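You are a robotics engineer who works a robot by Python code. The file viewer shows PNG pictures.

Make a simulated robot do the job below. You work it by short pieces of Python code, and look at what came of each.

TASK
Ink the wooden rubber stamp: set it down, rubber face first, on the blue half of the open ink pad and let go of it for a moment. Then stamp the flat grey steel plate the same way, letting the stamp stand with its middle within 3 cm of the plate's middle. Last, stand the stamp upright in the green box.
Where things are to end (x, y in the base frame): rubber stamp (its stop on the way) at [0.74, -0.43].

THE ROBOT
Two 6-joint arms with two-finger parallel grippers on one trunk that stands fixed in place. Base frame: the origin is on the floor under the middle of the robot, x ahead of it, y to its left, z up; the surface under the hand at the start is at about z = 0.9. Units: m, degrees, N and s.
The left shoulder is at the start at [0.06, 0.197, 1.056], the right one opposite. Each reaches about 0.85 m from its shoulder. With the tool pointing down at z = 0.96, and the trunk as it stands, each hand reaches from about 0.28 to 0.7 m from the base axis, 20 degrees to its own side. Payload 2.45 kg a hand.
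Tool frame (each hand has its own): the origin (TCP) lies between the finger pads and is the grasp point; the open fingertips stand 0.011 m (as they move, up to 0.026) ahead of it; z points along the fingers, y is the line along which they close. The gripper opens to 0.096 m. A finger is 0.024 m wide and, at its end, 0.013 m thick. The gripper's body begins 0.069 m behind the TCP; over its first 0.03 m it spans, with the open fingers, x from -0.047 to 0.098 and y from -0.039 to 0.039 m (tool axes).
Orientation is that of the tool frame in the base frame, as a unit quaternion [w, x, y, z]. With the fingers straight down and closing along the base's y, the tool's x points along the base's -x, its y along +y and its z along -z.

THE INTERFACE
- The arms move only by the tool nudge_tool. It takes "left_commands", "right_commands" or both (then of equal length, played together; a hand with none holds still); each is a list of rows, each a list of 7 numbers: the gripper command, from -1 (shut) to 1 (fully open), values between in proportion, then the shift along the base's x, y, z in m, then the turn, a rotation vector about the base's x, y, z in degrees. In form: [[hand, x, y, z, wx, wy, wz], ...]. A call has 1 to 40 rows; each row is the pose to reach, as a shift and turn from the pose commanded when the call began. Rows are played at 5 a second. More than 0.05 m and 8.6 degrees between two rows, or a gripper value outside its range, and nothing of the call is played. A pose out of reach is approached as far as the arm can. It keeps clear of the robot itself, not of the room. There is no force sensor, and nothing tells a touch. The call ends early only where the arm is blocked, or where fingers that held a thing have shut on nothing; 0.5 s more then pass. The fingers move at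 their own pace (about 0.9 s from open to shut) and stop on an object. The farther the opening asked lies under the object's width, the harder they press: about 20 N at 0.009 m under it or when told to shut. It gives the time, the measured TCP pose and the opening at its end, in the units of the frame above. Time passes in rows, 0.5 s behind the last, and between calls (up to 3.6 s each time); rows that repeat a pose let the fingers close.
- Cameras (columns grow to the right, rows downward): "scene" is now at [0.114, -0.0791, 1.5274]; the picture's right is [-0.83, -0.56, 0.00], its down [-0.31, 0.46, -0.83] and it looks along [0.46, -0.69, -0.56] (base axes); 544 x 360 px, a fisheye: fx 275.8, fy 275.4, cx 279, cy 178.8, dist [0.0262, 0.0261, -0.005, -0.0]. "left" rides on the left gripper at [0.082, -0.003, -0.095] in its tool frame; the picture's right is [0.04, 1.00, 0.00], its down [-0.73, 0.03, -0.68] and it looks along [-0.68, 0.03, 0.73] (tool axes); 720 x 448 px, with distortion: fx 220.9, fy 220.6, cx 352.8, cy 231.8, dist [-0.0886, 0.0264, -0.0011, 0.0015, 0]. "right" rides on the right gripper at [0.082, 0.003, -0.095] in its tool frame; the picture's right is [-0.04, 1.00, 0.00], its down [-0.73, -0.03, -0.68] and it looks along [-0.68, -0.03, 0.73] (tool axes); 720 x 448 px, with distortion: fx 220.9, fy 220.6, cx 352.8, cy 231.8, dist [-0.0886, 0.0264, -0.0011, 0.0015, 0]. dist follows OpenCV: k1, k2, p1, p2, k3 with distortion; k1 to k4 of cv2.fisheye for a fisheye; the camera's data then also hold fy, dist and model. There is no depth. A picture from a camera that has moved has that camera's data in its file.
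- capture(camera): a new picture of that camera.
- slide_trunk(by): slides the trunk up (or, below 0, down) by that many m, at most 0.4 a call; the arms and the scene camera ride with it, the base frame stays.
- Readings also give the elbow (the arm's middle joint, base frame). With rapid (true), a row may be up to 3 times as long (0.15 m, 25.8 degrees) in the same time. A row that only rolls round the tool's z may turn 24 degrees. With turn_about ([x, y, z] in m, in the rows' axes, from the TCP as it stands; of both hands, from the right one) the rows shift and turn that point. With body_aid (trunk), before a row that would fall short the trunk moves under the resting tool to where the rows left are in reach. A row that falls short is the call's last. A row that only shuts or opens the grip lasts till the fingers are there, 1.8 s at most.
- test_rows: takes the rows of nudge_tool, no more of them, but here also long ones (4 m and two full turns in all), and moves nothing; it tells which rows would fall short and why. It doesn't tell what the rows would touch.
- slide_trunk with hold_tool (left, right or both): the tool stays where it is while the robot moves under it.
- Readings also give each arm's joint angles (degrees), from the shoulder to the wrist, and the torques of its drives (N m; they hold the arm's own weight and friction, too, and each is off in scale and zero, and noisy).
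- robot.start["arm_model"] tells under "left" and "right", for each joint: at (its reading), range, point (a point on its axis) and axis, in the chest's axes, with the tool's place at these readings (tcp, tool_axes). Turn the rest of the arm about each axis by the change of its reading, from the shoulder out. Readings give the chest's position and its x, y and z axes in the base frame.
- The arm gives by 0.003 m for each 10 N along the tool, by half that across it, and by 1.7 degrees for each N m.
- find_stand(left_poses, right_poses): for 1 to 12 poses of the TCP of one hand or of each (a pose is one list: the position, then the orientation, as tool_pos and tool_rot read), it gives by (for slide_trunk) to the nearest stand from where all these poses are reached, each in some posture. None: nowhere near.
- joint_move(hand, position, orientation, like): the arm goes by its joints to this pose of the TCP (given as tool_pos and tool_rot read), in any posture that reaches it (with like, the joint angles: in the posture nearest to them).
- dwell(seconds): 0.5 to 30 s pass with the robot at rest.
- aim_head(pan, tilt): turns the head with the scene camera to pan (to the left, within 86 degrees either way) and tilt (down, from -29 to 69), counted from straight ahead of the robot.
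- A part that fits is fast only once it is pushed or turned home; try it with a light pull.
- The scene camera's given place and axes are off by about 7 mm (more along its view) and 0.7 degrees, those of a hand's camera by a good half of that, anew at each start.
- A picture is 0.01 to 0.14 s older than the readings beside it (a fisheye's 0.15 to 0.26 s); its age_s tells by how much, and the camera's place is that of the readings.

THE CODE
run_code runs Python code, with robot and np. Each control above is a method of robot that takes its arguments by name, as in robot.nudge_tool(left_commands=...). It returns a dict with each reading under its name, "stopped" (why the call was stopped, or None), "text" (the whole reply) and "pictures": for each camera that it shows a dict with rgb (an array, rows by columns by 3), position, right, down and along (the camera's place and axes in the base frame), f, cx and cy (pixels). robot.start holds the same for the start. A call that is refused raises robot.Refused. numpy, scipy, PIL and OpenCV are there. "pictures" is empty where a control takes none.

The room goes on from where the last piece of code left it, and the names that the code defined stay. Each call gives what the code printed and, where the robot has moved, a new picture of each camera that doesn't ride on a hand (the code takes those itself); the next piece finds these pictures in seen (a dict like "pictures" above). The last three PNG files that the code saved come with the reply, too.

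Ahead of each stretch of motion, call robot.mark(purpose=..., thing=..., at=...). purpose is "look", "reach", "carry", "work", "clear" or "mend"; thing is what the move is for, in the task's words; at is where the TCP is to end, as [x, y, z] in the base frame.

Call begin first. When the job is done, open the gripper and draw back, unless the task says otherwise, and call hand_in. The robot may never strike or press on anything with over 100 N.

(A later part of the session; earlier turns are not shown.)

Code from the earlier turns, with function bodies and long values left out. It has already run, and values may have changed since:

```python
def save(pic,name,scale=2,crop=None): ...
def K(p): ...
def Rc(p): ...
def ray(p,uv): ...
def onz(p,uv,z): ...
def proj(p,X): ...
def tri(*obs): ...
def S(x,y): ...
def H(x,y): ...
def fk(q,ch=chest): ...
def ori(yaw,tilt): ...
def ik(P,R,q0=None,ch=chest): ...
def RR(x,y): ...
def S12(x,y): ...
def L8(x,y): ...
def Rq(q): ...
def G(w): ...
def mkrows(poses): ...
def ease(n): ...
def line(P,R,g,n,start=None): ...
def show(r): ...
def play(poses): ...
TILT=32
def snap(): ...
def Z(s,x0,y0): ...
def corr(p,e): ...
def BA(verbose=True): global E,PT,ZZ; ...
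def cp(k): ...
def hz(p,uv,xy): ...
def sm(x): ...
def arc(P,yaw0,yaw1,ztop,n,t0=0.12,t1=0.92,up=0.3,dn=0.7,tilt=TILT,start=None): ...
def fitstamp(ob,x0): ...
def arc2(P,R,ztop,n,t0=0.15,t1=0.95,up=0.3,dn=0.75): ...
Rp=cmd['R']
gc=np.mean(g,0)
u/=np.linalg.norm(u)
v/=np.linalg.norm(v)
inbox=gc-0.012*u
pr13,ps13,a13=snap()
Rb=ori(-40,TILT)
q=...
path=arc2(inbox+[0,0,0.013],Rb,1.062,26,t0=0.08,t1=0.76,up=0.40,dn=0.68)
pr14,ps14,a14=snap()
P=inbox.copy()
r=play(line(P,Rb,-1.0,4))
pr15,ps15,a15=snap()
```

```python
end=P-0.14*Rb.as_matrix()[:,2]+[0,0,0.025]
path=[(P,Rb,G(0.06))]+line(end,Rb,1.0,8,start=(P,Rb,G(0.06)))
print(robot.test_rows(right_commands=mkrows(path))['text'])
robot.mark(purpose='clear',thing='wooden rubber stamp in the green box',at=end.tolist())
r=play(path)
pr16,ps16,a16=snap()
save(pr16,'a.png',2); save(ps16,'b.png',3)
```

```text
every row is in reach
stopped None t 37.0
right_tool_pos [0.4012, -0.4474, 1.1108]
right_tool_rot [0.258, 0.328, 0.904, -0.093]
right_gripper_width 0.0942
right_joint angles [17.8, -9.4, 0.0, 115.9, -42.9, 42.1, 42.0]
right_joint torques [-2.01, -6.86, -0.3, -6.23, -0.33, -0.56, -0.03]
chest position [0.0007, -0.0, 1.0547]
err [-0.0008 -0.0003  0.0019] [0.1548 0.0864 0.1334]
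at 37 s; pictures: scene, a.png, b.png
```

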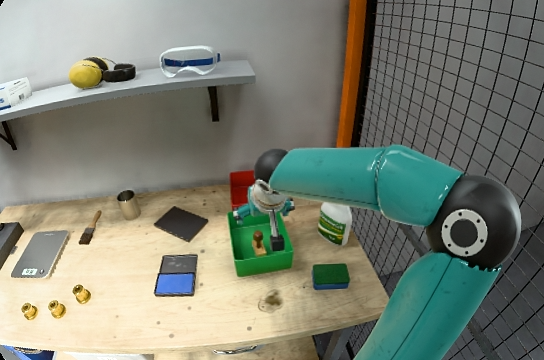

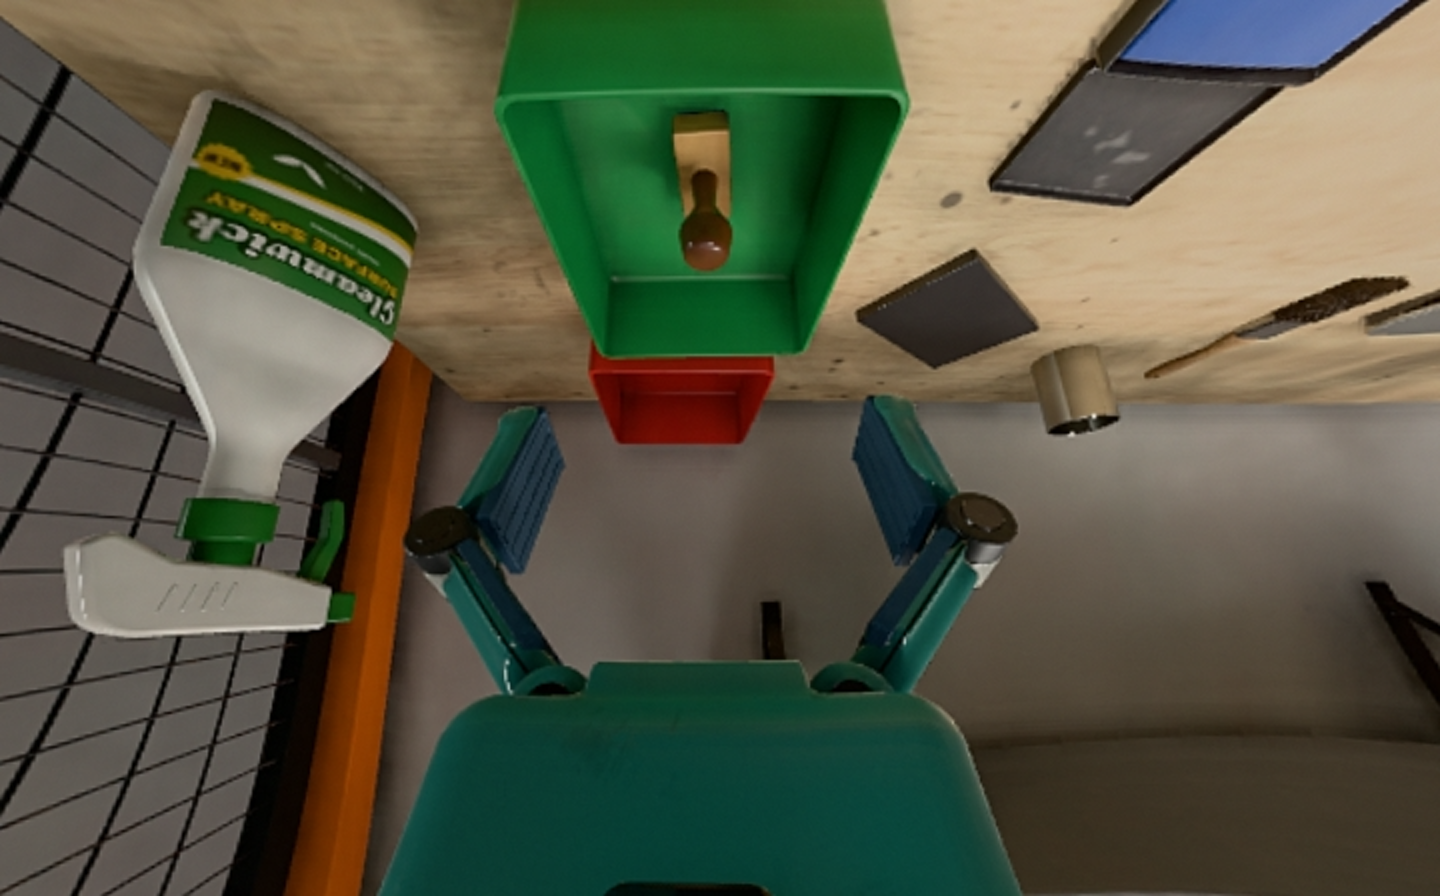

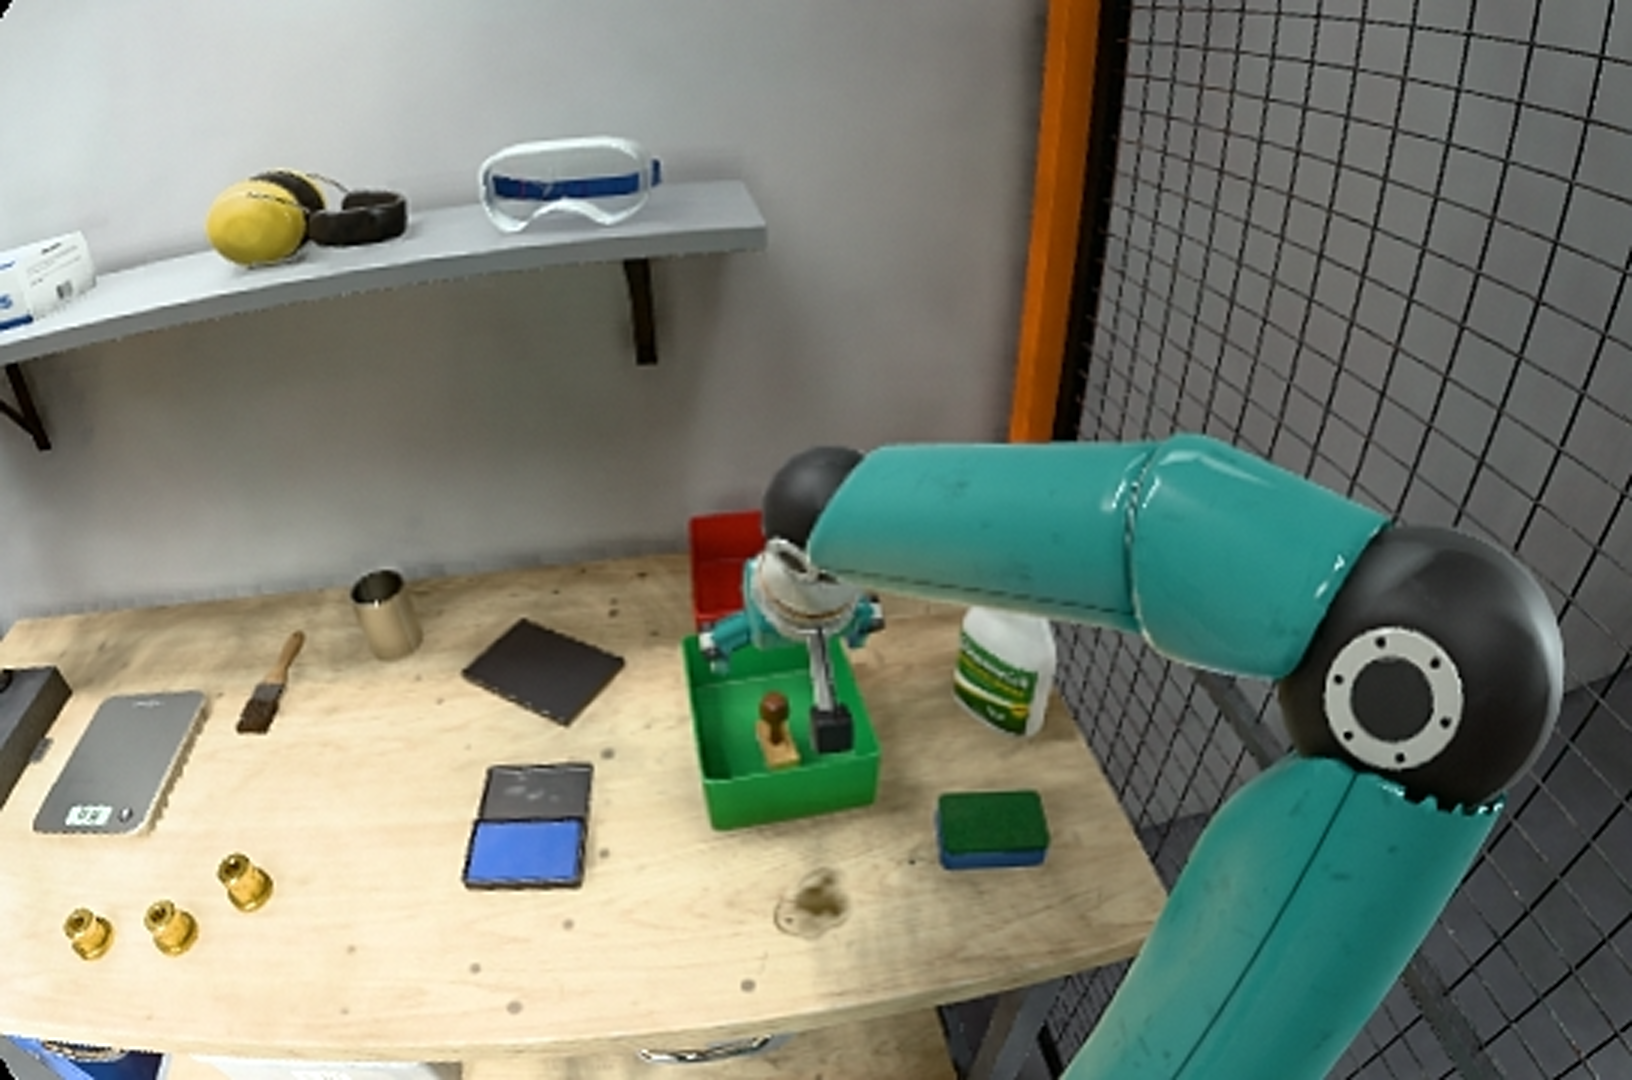

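Request:
hand_in()

```text
Handed in.
```

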